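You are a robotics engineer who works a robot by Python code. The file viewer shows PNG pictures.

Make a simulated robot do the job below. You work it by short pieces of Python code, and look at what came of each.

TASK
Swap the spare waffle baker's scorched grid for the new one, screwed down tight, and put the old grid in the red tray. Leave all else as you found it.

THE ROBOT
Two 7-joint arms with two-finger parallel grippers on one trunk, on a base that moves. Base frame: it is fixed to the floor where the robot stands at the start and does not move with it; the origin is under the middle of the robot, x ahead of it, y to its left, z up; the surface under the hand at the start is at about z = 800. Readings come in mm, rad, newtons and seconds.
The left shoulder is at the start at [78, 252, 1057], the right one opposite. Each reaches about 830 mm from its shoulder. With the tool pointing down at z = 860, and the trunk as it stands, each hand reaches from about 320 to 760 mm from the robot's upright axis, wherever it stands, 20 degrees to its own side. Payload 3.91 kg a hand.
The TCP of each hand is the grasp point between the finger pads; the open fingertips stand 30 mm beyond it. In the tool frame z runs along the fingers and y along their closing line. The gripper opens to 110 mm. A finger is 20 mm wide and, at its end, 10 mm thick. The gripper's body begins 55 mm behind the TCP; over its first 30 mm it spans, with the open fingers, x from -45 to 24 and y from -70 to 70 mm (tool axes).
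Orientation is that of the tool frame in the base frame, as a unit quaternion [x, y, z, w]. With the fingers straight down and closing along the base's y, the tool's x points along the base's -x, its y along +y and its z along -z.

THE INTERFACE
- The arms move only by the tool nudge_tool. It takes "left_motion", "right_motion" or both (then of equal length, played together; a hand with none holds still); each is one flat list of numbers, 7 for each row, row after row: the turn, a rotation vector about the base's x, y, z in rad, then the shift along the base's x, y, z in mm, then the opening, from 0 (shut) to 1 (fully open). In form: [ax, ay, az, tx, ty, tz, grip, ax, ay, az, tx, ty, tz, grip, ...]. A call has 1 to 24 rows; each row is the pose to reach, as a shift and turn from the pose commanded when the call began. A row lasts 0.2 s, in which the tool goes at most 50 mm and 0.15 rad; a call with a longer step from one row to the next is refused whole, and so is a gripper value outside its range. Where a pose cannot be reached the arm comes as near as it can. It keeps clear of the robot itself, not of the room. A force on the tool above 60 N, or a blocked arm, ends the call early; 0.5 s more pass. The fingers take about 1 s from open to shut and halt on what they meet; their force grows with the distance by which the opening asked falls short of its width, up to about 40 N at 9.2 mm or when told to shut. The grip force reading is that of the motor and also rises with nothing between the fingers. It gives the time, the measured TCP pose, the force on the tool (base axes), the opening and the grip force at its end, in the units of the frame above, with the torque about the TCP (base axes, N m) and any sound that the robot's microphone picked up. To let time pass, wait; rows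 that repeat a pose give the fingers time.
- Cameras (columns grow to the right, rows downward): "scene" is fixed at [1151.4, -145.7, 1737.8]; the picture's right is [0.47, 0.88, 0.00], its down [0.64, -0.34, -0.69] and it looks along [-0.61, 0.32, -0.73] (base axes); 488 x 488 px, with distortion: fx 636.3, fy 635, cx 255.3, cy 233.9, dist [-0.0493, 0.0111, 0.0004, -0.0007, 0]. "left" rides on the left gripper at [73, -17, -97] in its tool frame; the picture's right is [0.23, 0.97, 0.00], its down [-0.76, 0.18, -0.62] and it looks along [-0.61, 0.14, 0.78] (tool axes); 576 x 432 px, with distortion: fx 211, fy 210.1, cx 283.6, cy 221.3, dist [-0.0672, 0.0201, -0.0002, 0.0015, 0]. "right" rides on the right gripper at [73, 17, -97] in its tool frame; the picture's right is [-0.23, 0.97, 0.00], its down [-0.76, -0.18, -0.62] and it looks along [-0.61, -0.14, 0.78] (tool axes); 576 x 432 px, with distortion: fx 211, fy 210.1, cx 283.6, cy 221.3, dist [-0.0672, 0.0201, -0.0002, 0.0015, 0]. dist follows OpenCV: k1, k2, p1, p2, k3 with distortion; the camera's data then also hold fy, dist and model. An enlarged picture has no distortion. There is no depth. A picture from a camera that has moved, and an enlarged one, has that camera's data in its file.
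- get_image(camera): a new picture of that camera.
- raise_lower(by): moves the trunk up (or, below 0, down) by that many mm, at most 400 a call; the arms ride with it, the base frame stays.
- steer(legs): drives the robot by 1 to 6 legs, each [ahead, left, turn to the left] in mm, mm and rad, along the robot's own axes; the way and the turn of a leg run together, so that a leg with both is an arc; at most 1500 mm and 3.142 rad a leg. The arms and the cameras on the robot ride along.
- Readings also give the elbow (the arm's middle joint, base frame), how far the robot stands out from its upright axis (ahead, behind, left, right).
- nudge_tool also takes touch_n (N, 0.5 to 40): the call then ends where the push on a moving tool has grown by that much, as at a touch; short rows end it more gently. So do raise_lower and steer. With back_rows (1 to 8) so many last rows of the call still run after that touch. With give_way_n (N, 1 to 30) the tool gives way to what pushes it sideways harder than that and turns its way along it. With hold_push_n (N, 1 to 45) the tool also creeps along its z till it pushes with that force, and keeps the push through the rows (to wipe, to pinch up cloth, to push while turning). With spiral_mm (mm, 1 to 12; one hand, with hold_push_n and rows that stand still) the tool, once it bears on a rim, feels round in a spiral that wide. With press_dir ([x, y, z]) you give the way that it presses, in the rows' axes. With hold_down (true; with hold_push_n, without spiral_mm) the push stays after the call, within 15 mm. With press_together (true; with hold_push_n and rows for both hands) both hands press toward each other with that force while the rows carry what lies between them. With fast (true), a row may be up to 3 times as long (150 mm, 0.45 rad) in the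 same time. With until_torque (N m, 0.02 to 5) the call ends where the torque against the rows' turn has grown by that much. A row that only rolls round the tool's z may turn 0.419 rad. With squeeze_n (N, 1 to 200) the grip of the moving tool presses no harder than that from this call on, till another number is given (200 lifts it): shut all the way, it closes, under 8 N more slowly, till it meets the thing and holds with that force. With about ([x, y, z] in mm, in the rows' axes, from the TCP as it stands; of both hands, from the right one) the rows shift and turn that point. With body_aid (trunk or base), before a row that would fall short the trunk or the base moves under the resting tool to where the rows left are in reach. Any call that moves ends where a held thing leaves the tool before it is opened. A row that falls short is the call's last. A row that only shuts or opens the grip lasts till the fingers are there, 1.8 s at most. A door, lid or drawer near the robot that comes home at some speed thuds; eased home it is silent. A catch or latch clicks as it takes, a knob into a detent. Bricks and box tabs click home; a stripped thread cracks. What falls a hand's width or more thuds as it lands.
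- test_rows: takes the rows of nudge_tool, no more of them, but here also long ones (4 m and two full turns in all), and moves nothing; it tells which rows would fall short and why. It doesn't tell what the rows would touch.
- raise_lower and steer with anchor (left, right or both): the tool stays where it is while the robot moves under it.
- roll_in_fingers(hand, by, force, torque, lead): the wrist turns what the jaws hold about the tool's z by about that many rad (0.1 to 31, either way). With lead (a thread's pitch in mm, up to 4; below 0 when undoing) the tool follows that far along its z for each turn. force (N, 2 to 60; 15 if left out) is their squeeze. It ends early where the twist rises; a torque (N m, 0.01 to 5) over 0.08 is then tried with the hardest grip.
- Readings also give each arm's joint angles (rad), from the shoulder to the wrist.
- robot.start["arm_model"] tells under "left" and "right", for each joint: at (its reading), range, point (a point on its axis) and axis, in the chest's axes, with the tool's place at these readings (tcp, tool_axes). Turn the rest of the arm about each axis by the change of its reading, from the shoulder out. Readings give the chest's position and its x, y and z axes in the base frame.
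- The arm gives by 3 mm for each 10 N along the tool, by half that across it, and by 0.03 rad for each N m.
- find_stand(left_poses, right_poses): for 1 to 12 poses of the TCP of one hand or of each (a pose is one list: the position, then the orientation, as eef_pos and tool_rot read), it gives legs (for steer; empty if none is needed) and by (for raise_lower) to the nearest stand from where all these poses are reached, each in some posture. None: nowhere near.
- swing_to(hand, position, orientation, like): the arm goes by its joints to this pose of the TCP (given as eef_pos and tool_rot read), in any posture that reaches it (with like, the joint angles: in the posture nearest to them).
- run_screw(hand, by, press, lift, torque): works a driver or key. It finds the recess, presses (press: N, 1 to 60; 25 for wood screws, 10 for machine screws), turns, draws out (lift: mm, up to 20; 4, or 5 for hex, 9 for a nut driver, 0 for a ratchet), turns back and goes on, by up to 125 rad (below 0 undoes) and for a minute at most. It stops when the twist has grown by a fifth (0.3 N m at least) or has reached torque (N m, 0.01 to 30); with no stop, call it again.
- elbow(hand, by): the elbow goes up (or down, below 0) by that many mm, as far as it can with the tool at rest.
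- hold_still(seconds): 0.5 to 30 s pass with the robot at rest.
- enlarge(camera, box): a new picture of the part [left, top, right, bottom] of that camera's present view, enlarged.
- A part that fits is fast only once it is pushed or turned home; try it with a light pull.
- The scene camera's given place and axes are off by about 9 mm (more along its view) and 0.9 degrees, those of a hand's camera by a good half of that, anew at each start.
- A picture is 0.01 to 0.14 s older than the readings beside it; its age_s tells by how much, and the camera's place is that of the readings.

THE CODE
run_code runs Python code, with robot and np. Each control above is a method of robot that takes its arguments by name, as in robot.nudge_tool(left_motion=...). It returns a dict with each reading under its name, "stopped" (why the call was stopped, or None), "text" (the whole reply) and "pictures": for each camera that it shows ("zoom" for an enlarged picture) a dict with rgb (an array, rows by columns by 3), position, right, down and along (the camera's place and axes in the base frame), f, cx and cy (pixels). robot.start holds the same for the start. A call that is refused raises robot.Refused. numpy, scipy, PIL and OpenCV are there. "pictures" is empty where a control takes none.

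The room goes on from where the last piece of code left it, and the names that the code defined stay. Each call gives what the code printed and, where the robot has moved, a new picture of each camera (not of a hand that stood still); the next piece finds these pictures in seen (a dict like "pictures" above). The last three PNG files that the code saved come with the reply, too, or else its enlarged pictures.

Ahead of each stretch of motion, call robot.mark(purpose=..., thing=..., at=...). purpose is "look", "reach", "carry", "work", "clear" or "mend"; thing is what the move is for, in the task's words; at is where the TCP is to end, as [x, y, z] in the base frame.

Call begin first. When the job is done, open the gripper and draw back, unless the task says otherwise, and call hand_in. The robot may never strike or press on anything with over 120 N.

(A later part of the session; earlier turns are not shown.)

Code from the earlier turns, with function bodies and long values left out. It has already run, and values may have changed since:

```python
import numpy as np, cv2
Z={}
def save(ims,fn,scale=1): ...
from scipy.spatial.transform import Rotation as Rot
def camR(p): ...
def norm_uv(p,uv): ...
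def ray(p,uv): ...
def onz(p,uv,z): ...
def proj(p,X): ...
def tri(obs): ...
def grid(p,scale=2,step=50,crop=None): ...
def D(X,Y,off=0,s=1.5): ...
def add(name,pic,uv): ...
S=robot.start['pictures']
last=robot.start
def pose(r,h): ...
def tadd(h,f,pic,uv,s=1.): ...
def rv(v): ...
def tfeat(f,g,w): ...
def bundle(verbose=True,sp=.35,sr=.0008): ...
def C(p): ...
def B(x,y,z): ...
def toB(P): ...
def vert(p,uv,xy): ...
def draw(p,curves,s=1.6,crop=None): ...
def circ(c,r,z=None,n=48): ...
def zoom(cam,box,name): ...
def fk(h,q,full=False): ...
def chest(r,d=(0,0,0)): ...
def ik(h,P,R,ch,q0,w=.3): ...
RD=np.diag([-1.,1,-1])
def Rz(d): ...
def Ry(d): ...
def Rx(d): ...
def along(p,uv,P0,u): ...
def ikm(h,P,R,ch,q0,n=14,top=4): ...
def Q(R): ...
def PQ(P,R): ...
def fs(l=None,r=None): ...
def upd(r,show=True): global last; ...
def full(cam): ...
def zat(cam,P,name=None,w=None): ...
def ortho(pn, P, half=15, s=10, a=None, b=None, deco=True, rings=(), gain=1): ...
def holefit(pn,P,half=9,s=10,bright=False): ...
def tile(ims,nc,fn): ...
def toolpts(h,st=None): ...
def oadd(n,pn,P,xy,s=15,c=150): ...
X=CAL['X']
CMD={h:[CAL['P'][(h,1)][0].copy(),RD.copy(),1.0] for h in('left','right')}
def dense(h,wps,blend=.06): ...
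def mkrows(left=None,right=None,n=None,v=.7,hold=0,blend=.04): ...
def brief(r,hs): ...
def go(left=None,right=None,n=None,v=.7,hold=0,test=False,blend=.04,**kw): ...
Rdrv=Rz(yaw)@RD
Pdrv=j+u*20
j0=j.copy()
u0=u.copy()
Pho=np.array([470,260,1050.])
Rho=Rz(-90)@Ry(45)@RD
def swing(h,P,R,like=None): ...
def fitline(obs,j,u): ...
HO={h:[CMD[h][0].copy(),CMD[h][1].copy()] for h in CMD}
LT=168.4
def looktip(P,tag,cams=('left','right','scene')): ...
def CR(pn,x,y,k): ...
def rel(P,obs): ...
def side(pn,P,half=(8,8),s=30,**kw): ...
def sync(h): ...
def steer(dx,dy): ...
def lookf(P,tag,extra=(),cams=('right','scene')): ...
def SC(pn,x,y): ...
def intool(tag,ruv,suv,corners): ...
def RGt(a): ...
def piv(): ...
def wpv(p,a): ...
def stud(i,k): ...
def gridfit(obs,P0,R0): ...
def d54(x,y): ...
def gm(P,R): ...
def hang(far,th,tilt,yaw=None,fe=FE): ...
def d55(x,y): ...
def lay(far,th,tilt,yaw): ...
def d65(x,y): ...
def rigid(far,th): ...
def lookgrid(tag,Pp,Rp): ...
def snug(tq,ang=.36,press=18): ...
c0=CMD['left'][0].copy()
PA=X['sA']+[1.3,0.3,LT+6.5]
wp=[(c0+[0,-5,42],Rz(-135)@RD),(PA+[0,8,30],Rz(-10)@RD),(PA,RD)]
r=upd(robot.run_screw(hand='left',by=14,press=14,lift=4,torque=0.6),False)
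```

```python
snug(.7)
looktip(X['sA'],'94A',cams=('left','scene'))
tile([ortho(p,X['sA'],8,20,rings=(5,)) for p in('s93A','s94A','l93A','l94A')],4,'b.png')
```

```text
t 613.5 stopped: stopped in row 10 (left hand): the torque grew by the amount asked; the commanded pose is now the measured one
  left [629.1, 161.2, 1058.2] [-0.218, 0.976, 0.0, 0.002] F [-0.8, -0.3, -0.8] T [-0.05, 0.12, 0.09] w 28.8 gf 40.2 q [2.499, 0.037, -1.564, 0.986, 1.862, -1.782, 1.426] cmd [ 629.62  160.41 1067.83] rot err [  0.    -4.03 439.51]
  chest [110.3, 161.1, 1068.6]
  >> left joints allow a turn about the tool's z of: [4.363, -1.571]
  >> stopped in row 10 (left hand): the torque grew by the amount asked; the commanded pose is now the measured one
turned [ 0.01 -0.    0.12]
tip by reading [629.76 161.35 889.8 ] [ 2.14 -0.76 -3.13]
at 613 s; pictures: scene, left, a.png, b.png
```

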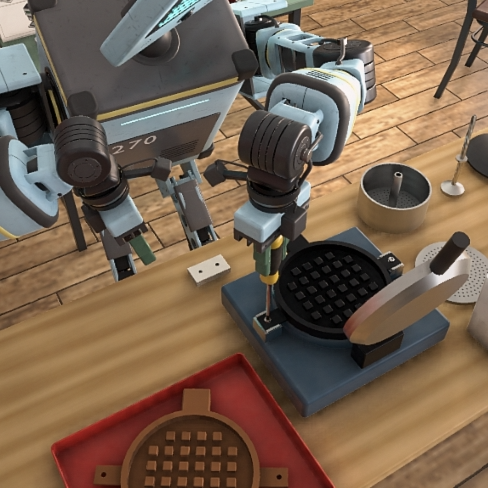

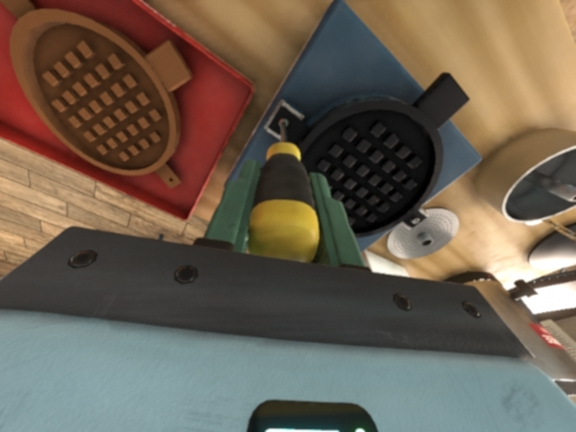

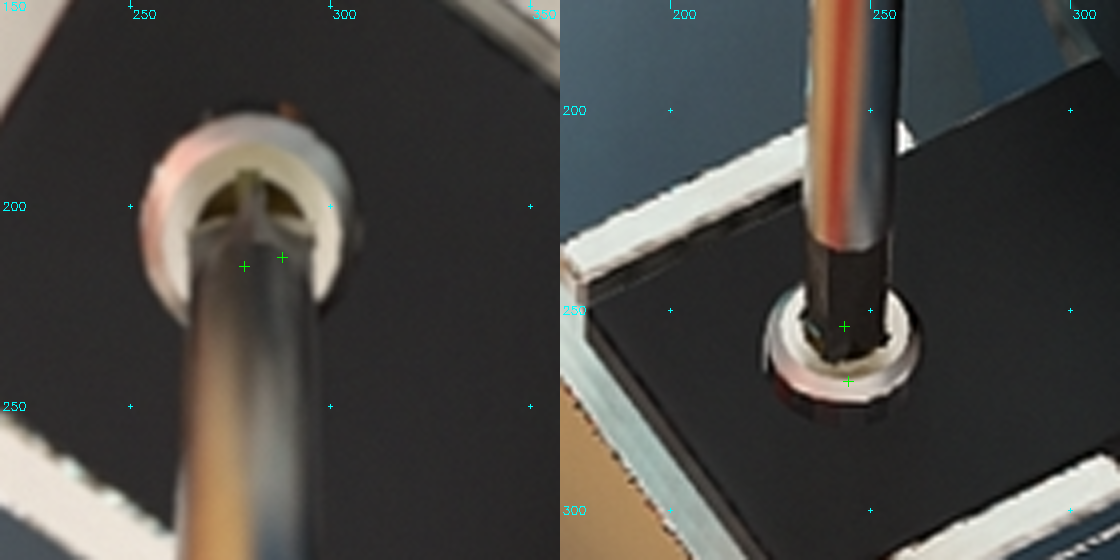

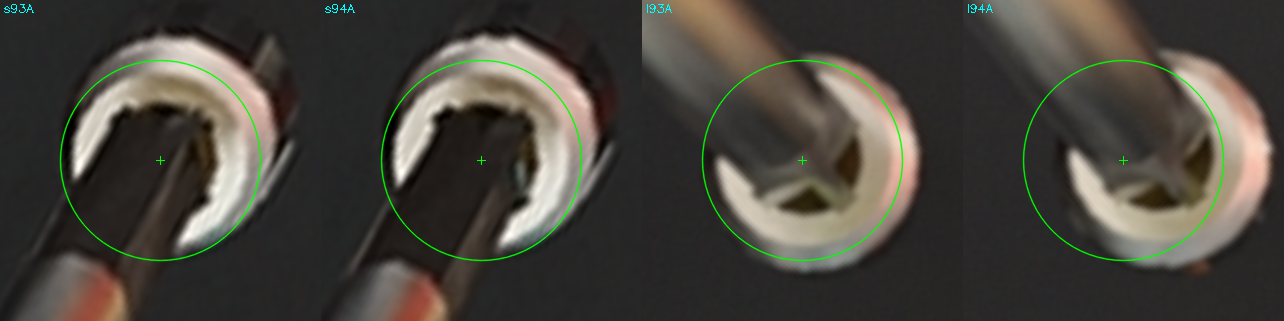

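```python
sync('left'); c0=CMD['left'][0].copy()
robot.mark(purpose='carry',thing='screwdriver',at=HO['left'][0].tolist())
go(left=[(c0+[0,0,12],)],n=2)
wl=[(c0+[-8,6,45],),tuple(HO['left'])]; wr=[(Pho-Rho[:,2]*60,Rho,.5)]
go(left=wl,right=wr,test=True)
go(left=wl,right=wr,n=12,hold=1)
tl,Rl_=pose(last,'left'); u=-Rl_[:,2]; j=tl-u*67.4+Rl_[:,0]*.6
t,R=pose(last,'right'); print(R.T@(j-t),R.T@u)
pn=zat('right',j+u*30,'r96',w=300); p=zat('scene',X['sA'],'s96A')
save([draw(Z[pn],[[j-u*101,j+u*103],[j]],1.5),side('s9A',X['sA'],(8,12),20),side('s96A',X['sA'],(8,12),20)],'a.png')
```

```text
t 614.4 stopped: None
  left [630.4, 163.6, 1071.5] [-0.217, 0.976, 0.0, 0.004] F [0.1, -0.5, -1.4] T [0.03, -0.01, 0.0] w 28.8 gf 40.0 q [2.517, 0.028, -1.553, 0.965, 1.862, -1.801, 1.414] cmd [ 629.1  161.2 1070.2] rot err [ 0.88 -3.9  -1.95]
  chest [110.7, 161.1, 1068.7]
  >> left joints allow a turn about the tool's z of: [4.363, -1.571]
every row is in reach
t 617.5 stopped: None
  left [472.5, 309.4, 1070.3] [0.001, 0.937, -0.35, 0.001] F [0.8, -0.6, -1.2] T [0.03, 0.0, 0.0] w 28.8 gf 39.5 q [2.22, 0.997, -1.155, 2.075, 2.14, -1.307, 1.166] cmd [ 471.27  307.78 1070.28] rot err [-2.06 -2.78  1.98]
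  right [468.6, 215.6, 1091.9] [0.655, 0.653, 0.269, -0.27] F [0.1, 0.0, 0.6] T [-0.04, -0.01, -0.02] w 54.4 gf 0.2 q [2.124, 0.356, -1.018, 1.913, -1.403, 1.306, 0.03] cmd [ 470.    217.57 1092.43] rot err [-3.65  2.39 -2.07]
  chest [110.5, 161.6, 1069.8]
  >> left joints allow a turn about the tool's z of: [4.363, -1.92]
  >> right joints allow a turn about the tool's z of: [3.491, -2.967]
[-15.85   3.45  86.4 ] [ 1.   -0.   -0.07]
at 617 s; pictures: scene, right, left, a.png
```

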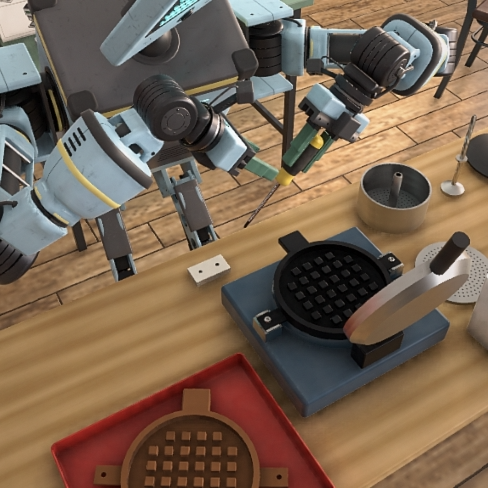

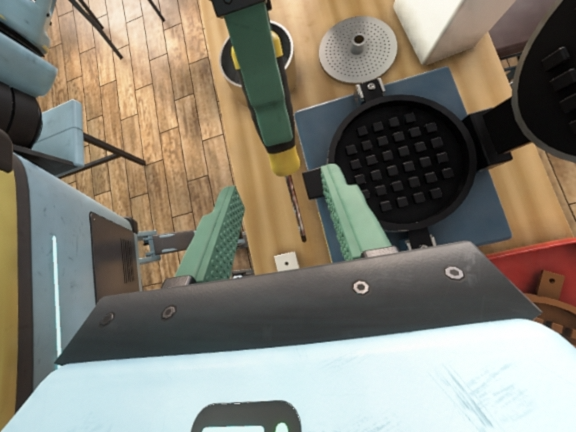

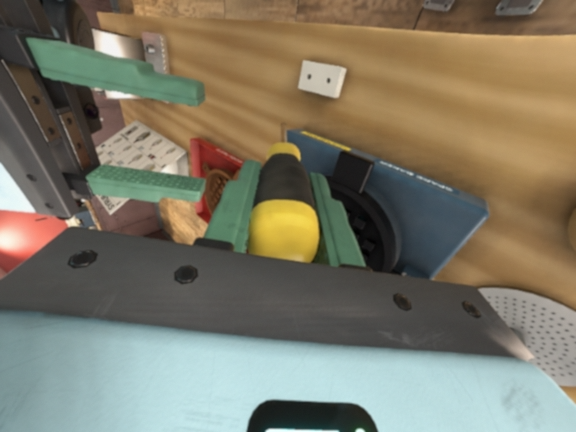

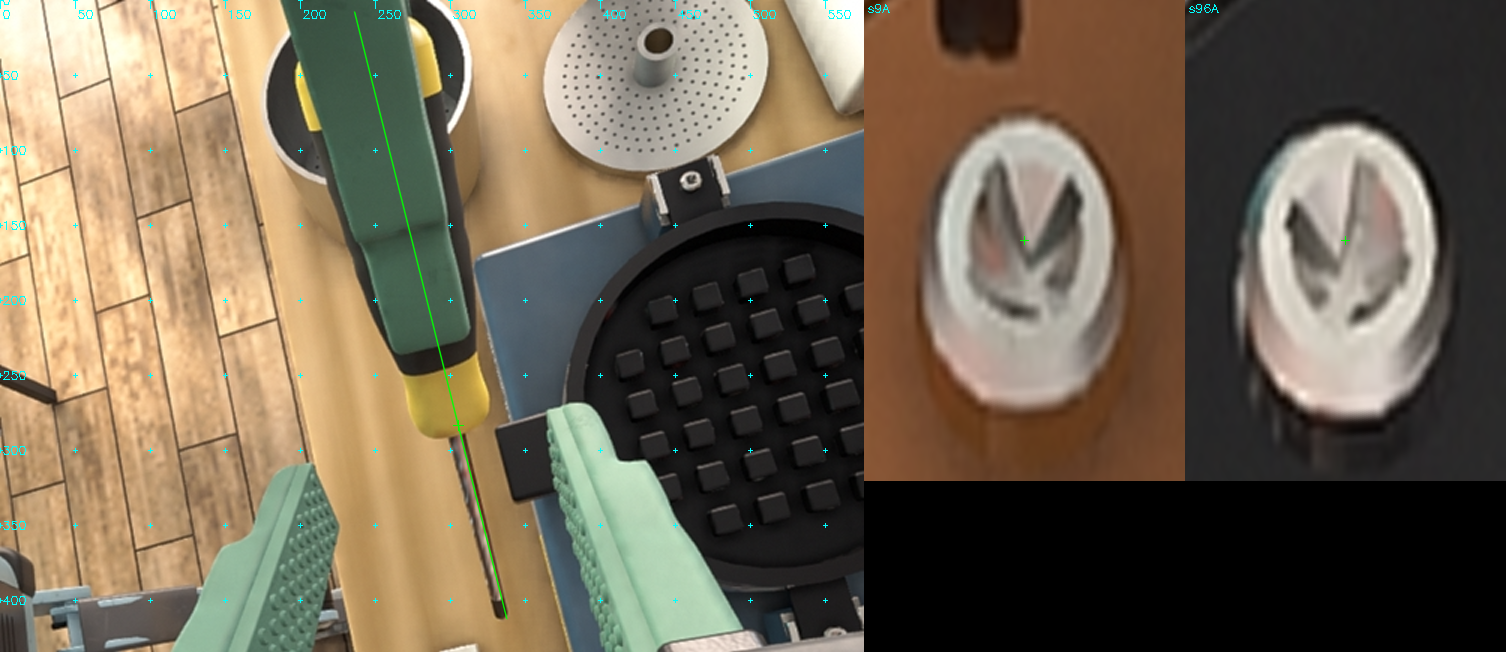

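```python
Pt=CMD['right'][0]+Rho@np.array([2.0,2.2,62])
robot.mark(purpose='reach',thing='screwdriver',at=Pt.tolist())
go(right=[(Pt,)],n=4)
go(right=[(None,None,0)],n=1,squeeze_n=200)
if 23<last['right_grip_width']<31:
    Pl=CMD['left'][0]+u*75+[0,70,10]
    robot.mark(purpose='clear',thing='screwdriver',at=Pl.tolist())
    go(left=[(None,None,.5)],n=1)
    go(left=[(CMD['left'][0]+u*80,None,.6),(Pl,Rx(-25)@RD,1.0)],n=7)
t,R=pose(last,'right'); j=t+R@np.array([-18.5,0,24.]); u=R@np.array([.9976,0,-.07])
pn=zat('right',j+u*55,'r100',w=320); ps=zat('scene',j,'s100',w=150)
ax=[[j-u*101,j+u*103],[j]]
save([draw(Z[pn],ax,1.5),draw(Z[ps],ax,1.5)],'a.png')
```

```text
t 618.6 stopped: None
  right [470.5, 261.0, 1050.0] [0.655, 0.653, 0.269, -0.269] F [0.3, -0.3, 0.6] T [0.01, 0.0, 0.0] w 54.4 gf 0.1 q [2.075, 0.258, -1.11, 1.881, -1.529, 1.23, 0.052] cmd [ 472.2   262.83 1050.  ] rot err [-4.95  1.08 -2.61]
  chest [110.5, 161.7, 1069.8]
  >> right joints allow a turn about the tool's z of: [2.967, -2.967]
t 619.3 stopped: None
  right [469.7, 261.3, 1049.6] [0.652, 0.652, 0.273, -0.272] F [0.7, 0.3, -0.2] T [-0.01, 0.02, 0.0] w 26.4 gf 39.6 q [2.07, 0.264, -1.108, 1.888, -1.534, 1.223, 0.052] cmd [ 472.2   262.83 1050.  ] rot err [ 6.36 -1.31 -0.54]
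  chest [110.5, 161.6, 1069.8]
  >> left_mean force: [-0.37, 0.09, -0.75]
  >> right_mean force: [0.43, -0.28, 0.03]
  >> right joints allow a turn about the tool's z of: [2.967, -2.967]
t 620.1 stopped: None
  left [472.3, 309.1, 1068.4] [0.002, 0.937, -0.35, 0.001] F [-0.4, 0.5, -0.5] T [0.0, -0.05, 0.04] w 54.7 gf 0.1 q [2.22, 0.993, -1.155, 2.072, 2.14, -1.309, 1.164] cmd [ 471.27  307.78 1070.28] rot err [-2.06 -3.48  0.1 ]
  chest [110.5, 161.6, 1069.8]
  >> left_mean force: [-0.6, 0.42, -0.85]
  >> right_mean force: [0.17, 0.07, -0.19]
  >> left joints allow a turn about the tool's z of: [4.363, -1.92]
t 621.8 stopped: None
  left [473.5, 427.4, 1136.3] [-0.002, 0.976, -0.218, 0.0] F [0.3, -0.3, -0.1] T [-0.02, 0.02, 0.01] w 109.9 gf 0.1 q [2.416, 1.054, -1.115, 1.838, 2.206, -1.815, 1.054] cmd [ 471.18  426.95 1136.91] rot err [-3.17  0.87  3.9 ]
  chest [110.6, 161.6, 1069.5]
  >> left joints allow a turn about the tool's z of: [4.189, -2.094]
at 622 s; pictures: scene, right, left, a.png
```

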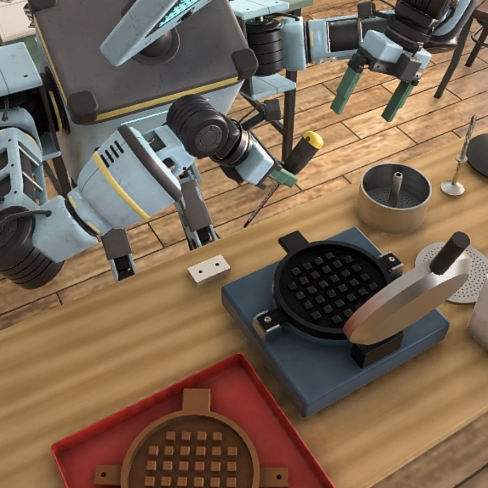

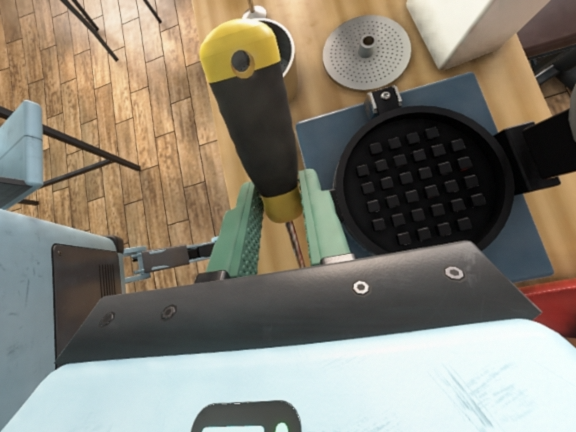

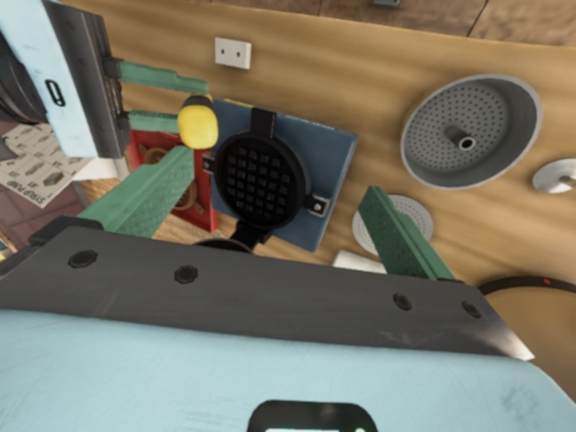

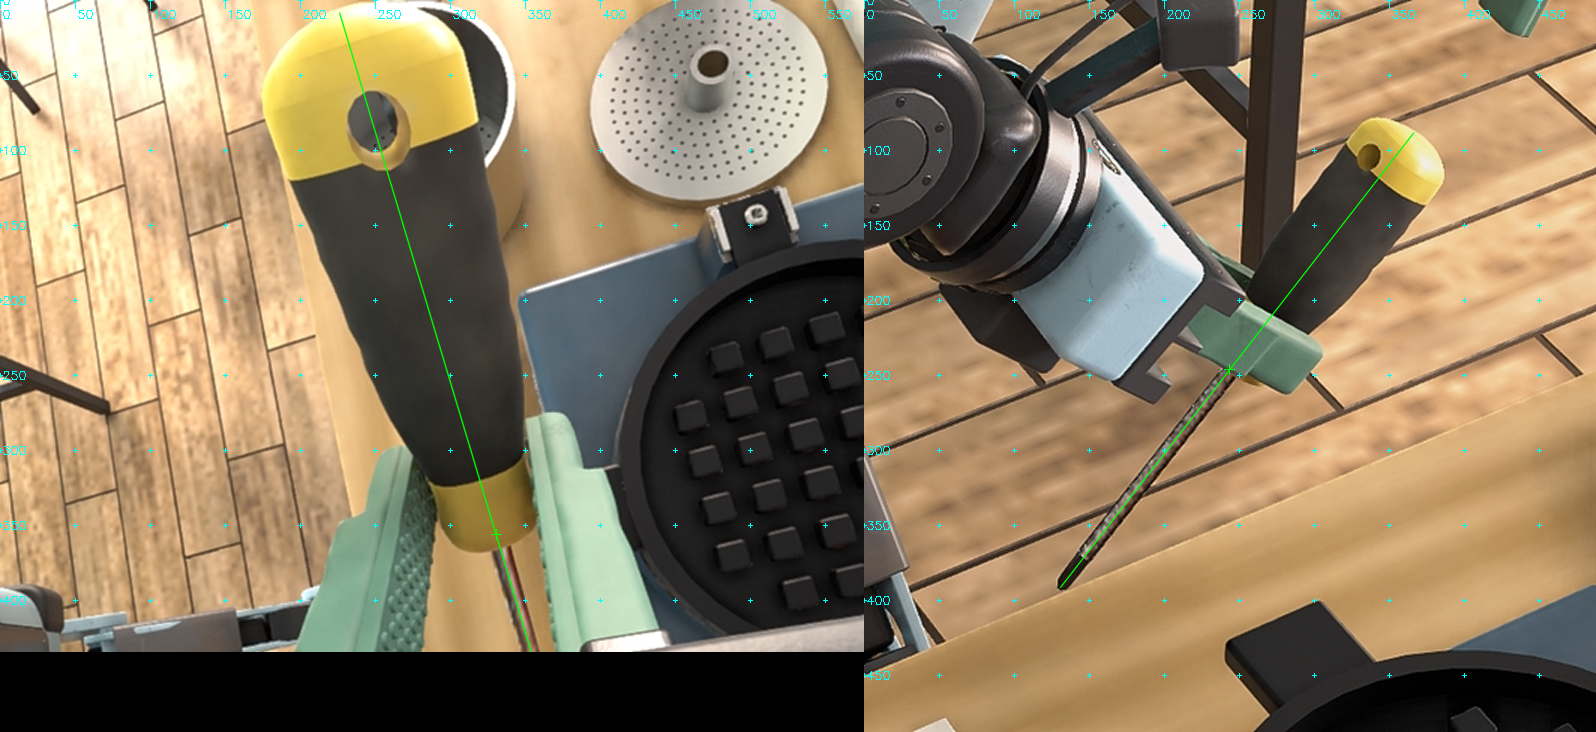

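```python
Pp=Pdrv+[4,1,0]
robot.mark(purpose='carry',thing='screwdriver',at=Pp.tolist())
wp=[(Pp+[0,0,100],Rdrv),(Pp+[0,0,12],)]
go(right=wp,test=True)
go(right=wp)
go(right=[(Pp+[0,0,-2.5],)],n=5,hold=1,touch_n=3)
if last['right_eef_pos'][2]<839:
    robot.mark(purpose='clear',thing='screwdriver',at=[450,120,1050])
    go(right=[(None,None,.42)],n=1,hold=3)
ps=zat('scene',j0,'s103',w=110)
save([draw(Z[ps],[[j0-u0*101,j0+u0*103]],1.5)],'a.png')
```

```text
every row is in reach
t 625.1 stopped: None
  right [397.1, 322.3, 846.2] [0.615, 0.788, 0.002, -0.001] F [-0.5, -0.3, 0.4] T [0.02, -0.01, 0.01] w 26.3 gf 40.5 q [2.07, -0.239, -1.58, 1.58, -1.639, 1.576, -0.002] cmd [399.28 324.16 846.  ] rot err [ 4.39 -0.88 -4.08]
  chest [110.4, 161.1, 1067.8]
  >> right joints allow a turn about the tool's z of: [3.142, -2.967]
t 626.6 stopped: stopped in row 5 (right hand): the force on the tool changed by as much as was asked; the commanded pose now lies on the row's line, as far along as the tool got
  right [399.3, 321.5, 836.2] [0.615, 0.788, 0.003, -0.001] F [-0.8, -0.3, 0.4] T [-0.01, 0.02, 0.0] w 26.3 gf 40.0 q [2.056, -0.239, -1.595, 1.574, -1.653, 1.562, -0.007] cmd [399.3 321.5 836.2] rot err [ 5.97 -2.1  -4.08]
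  chest [110.3, 161.0, 1067.8]
  >> right joints allow a turn about the tool's z of: [3.142, -2.967]
  >> stopped in row 5 (right hand): the force on the tool changed by as much as was asked; the commanded pose now lies on the row's line, as far along as the tool got
t 627.9 stopped: None
  right [399.3, 321.5, 836.1] [0.615, 0.788, 0.003, -0.001] F [0.1, 0.5, -0.1] T [-0.04, -0.01, 0.01] w 46.2 gf 0.0 q [2.056, -0.239, -1.595, 1.574, -1.653, 1.562, -0.007] cmd [399.3 321.5 836.2] rot err [ 5.97 -2.1  -4.08]
  chest [110.4, 161.0, 1067.8]
  >> left_mean force: [0.23, -0.21, -0.08]
  >> right_mean force: [0.37, 0.07, 0.24]
  >> right joints allow a turn about the tool's z of: [3.142, -2.967]
at 628 s; pictures: scene, right, a.png
```

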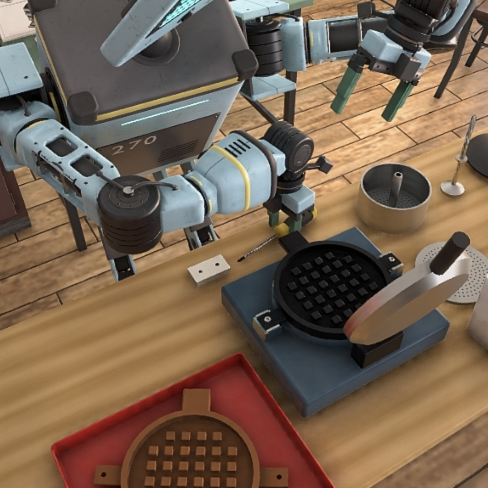

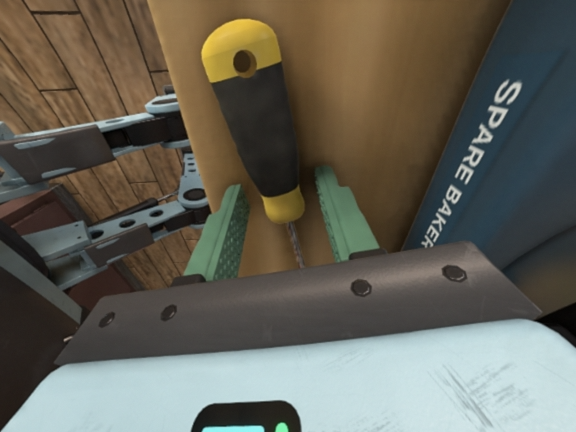

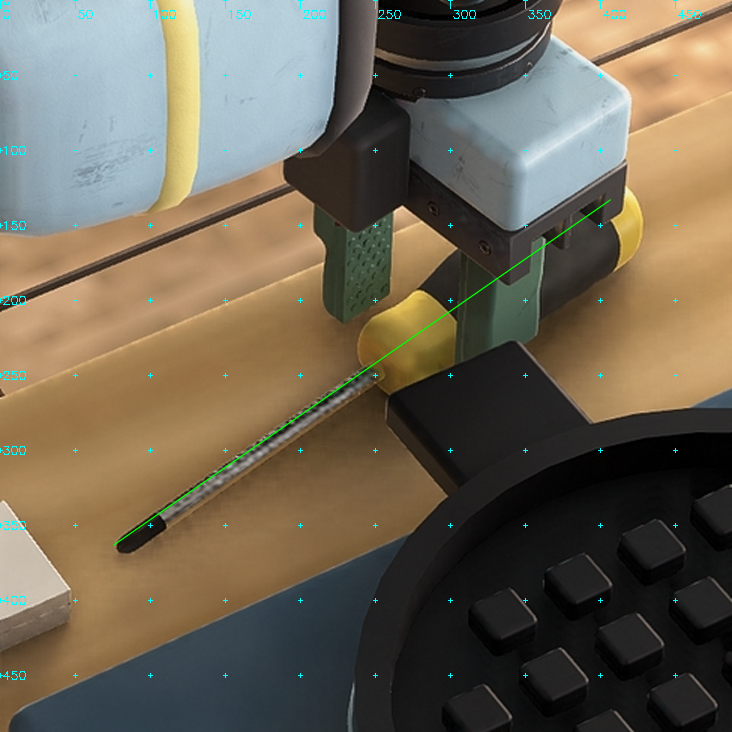

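```python
c0=CMD['right'][0].copy()
robot.mark(purpose='clear',thing='screwdriver',at=[450,120,1030])
go(right=[(c0+[0,0,70],None,.5),(np.array([450,120,1030.]),Rz(-50)@RD,1.0)],hold=1)
now=robot.get_image(camera='scene')['pictures']['scene']['rgb']
save([S['scene']['rgb'],now,np.clip(np.abs(now.astype(int)-S['scene']['rgb'].astype(int))*3,0,255)],'a.png',1.2)
a=zoom('scene',[210,190,480,430],'fin1'); pa=zat('scene',X['sA'],'finA'); pb=zat('left',X['sB'],'finB')
save([a['rgb'],(255*(Z[pa]['rgb']/255.)**.7),(255*(Z[pb]['rgb']/255.)**.7)],'b.png',1.15)
b=zoom('right',[330,130,576,315],'fin2'); save([b['rgb']],'c.png')
```

```text
t 630.5 stopped: None
  right [449.7, 124.0, 1029.0] [0.424, 0.906, 0.002, -0.002] F [0.6, 0.4, 0.2] T [0.02, -0.03, 0.01] w 109.6 gf 0.0 q [2.429, 0.356, -1.374, 1.911, -1.21, 1.747, -0.653] cmd [ 450.  120. 1030.] rot err [ 5.31  1.93 -2.76]
  chest [110.8, 162.7, 1066.2]
  >> right joints allow a turn about the tool's z of: [3.84, -2.443]
at 631 s; pictures: scene, right, a.png, b.png, c.png
```

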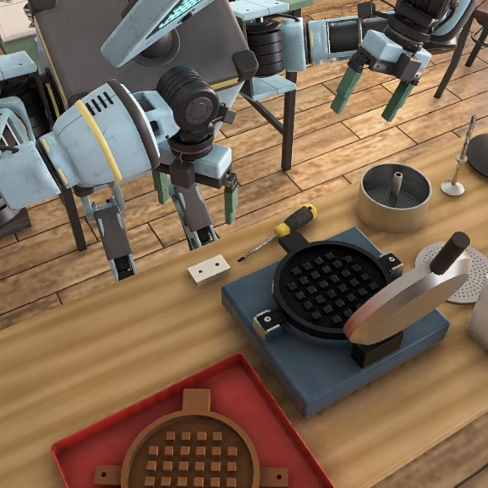

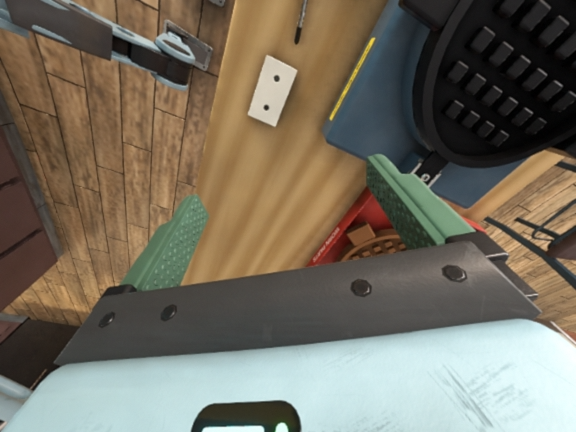

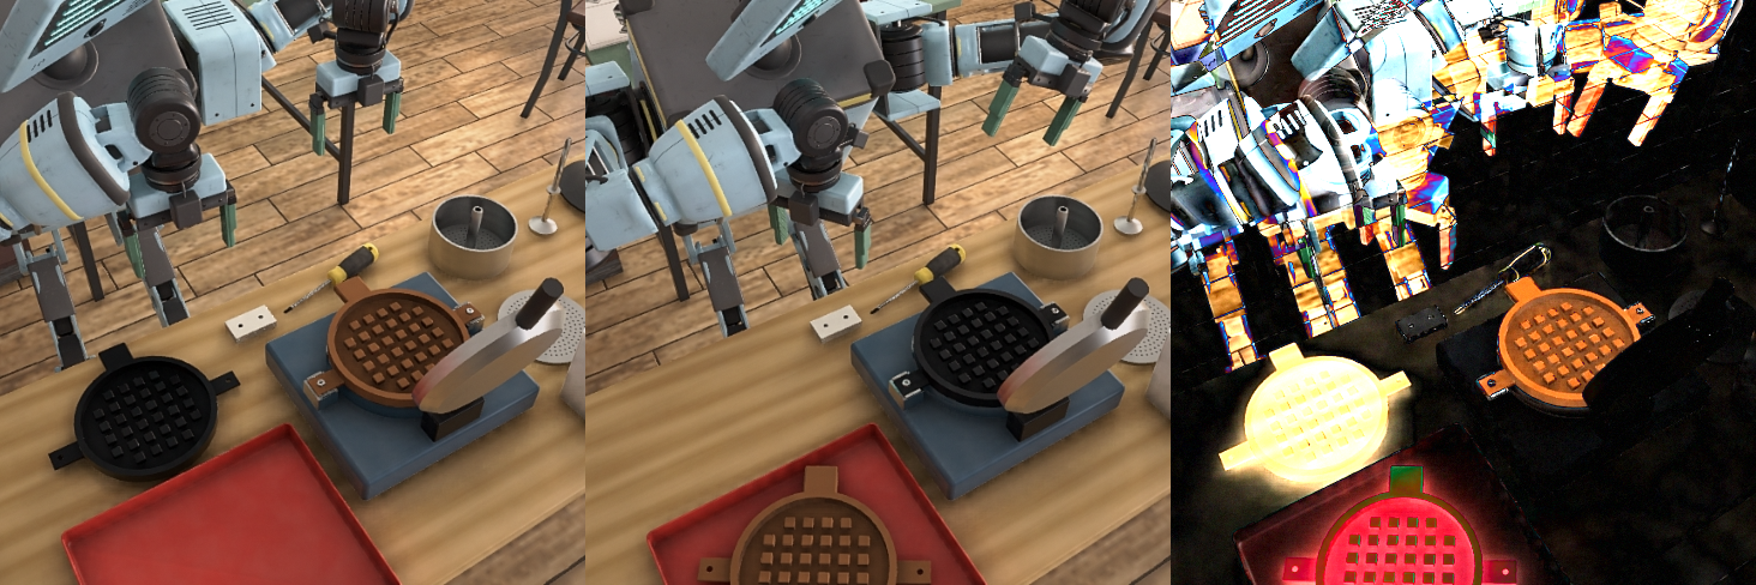

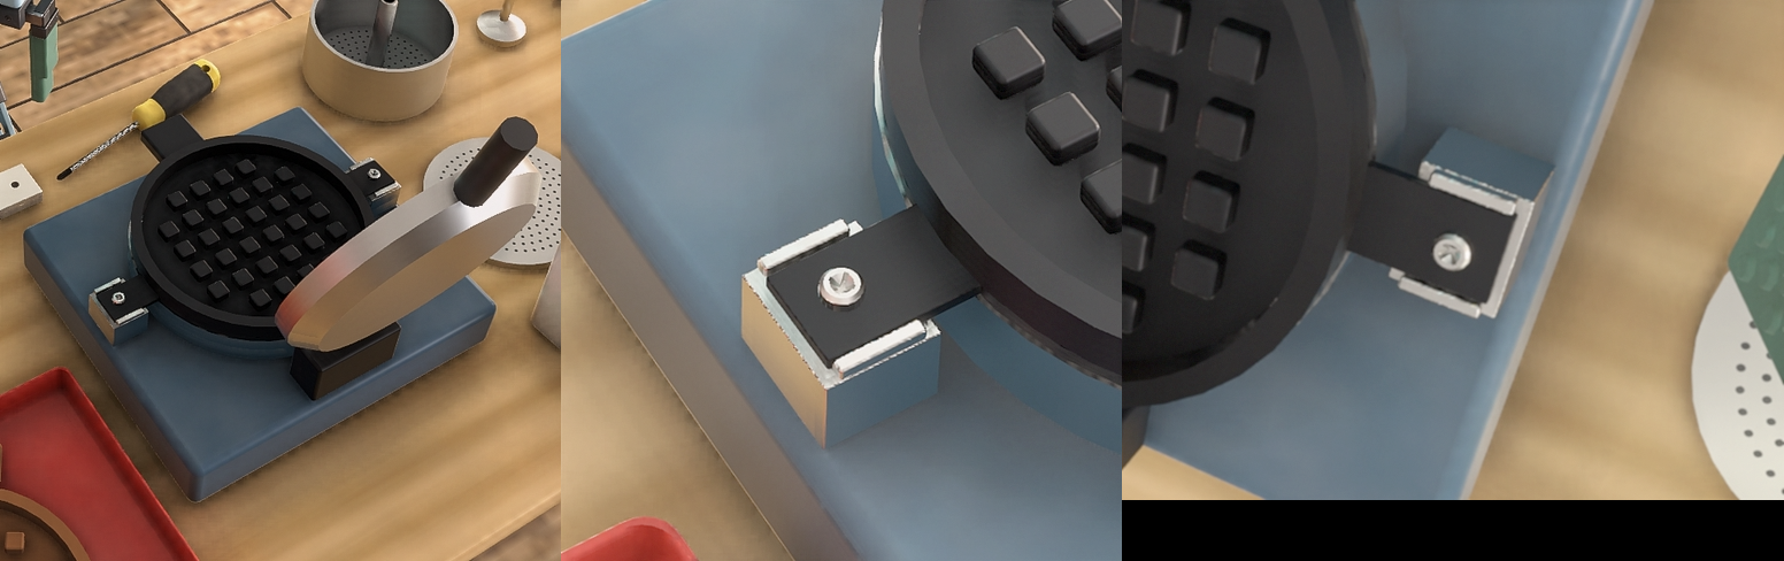

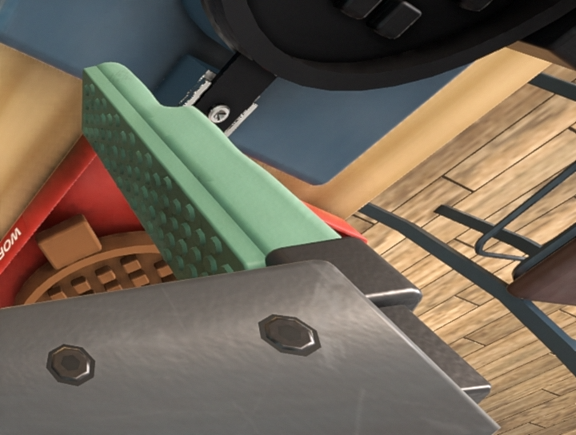

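Request:
hand_in()

```text
Handed in.
```

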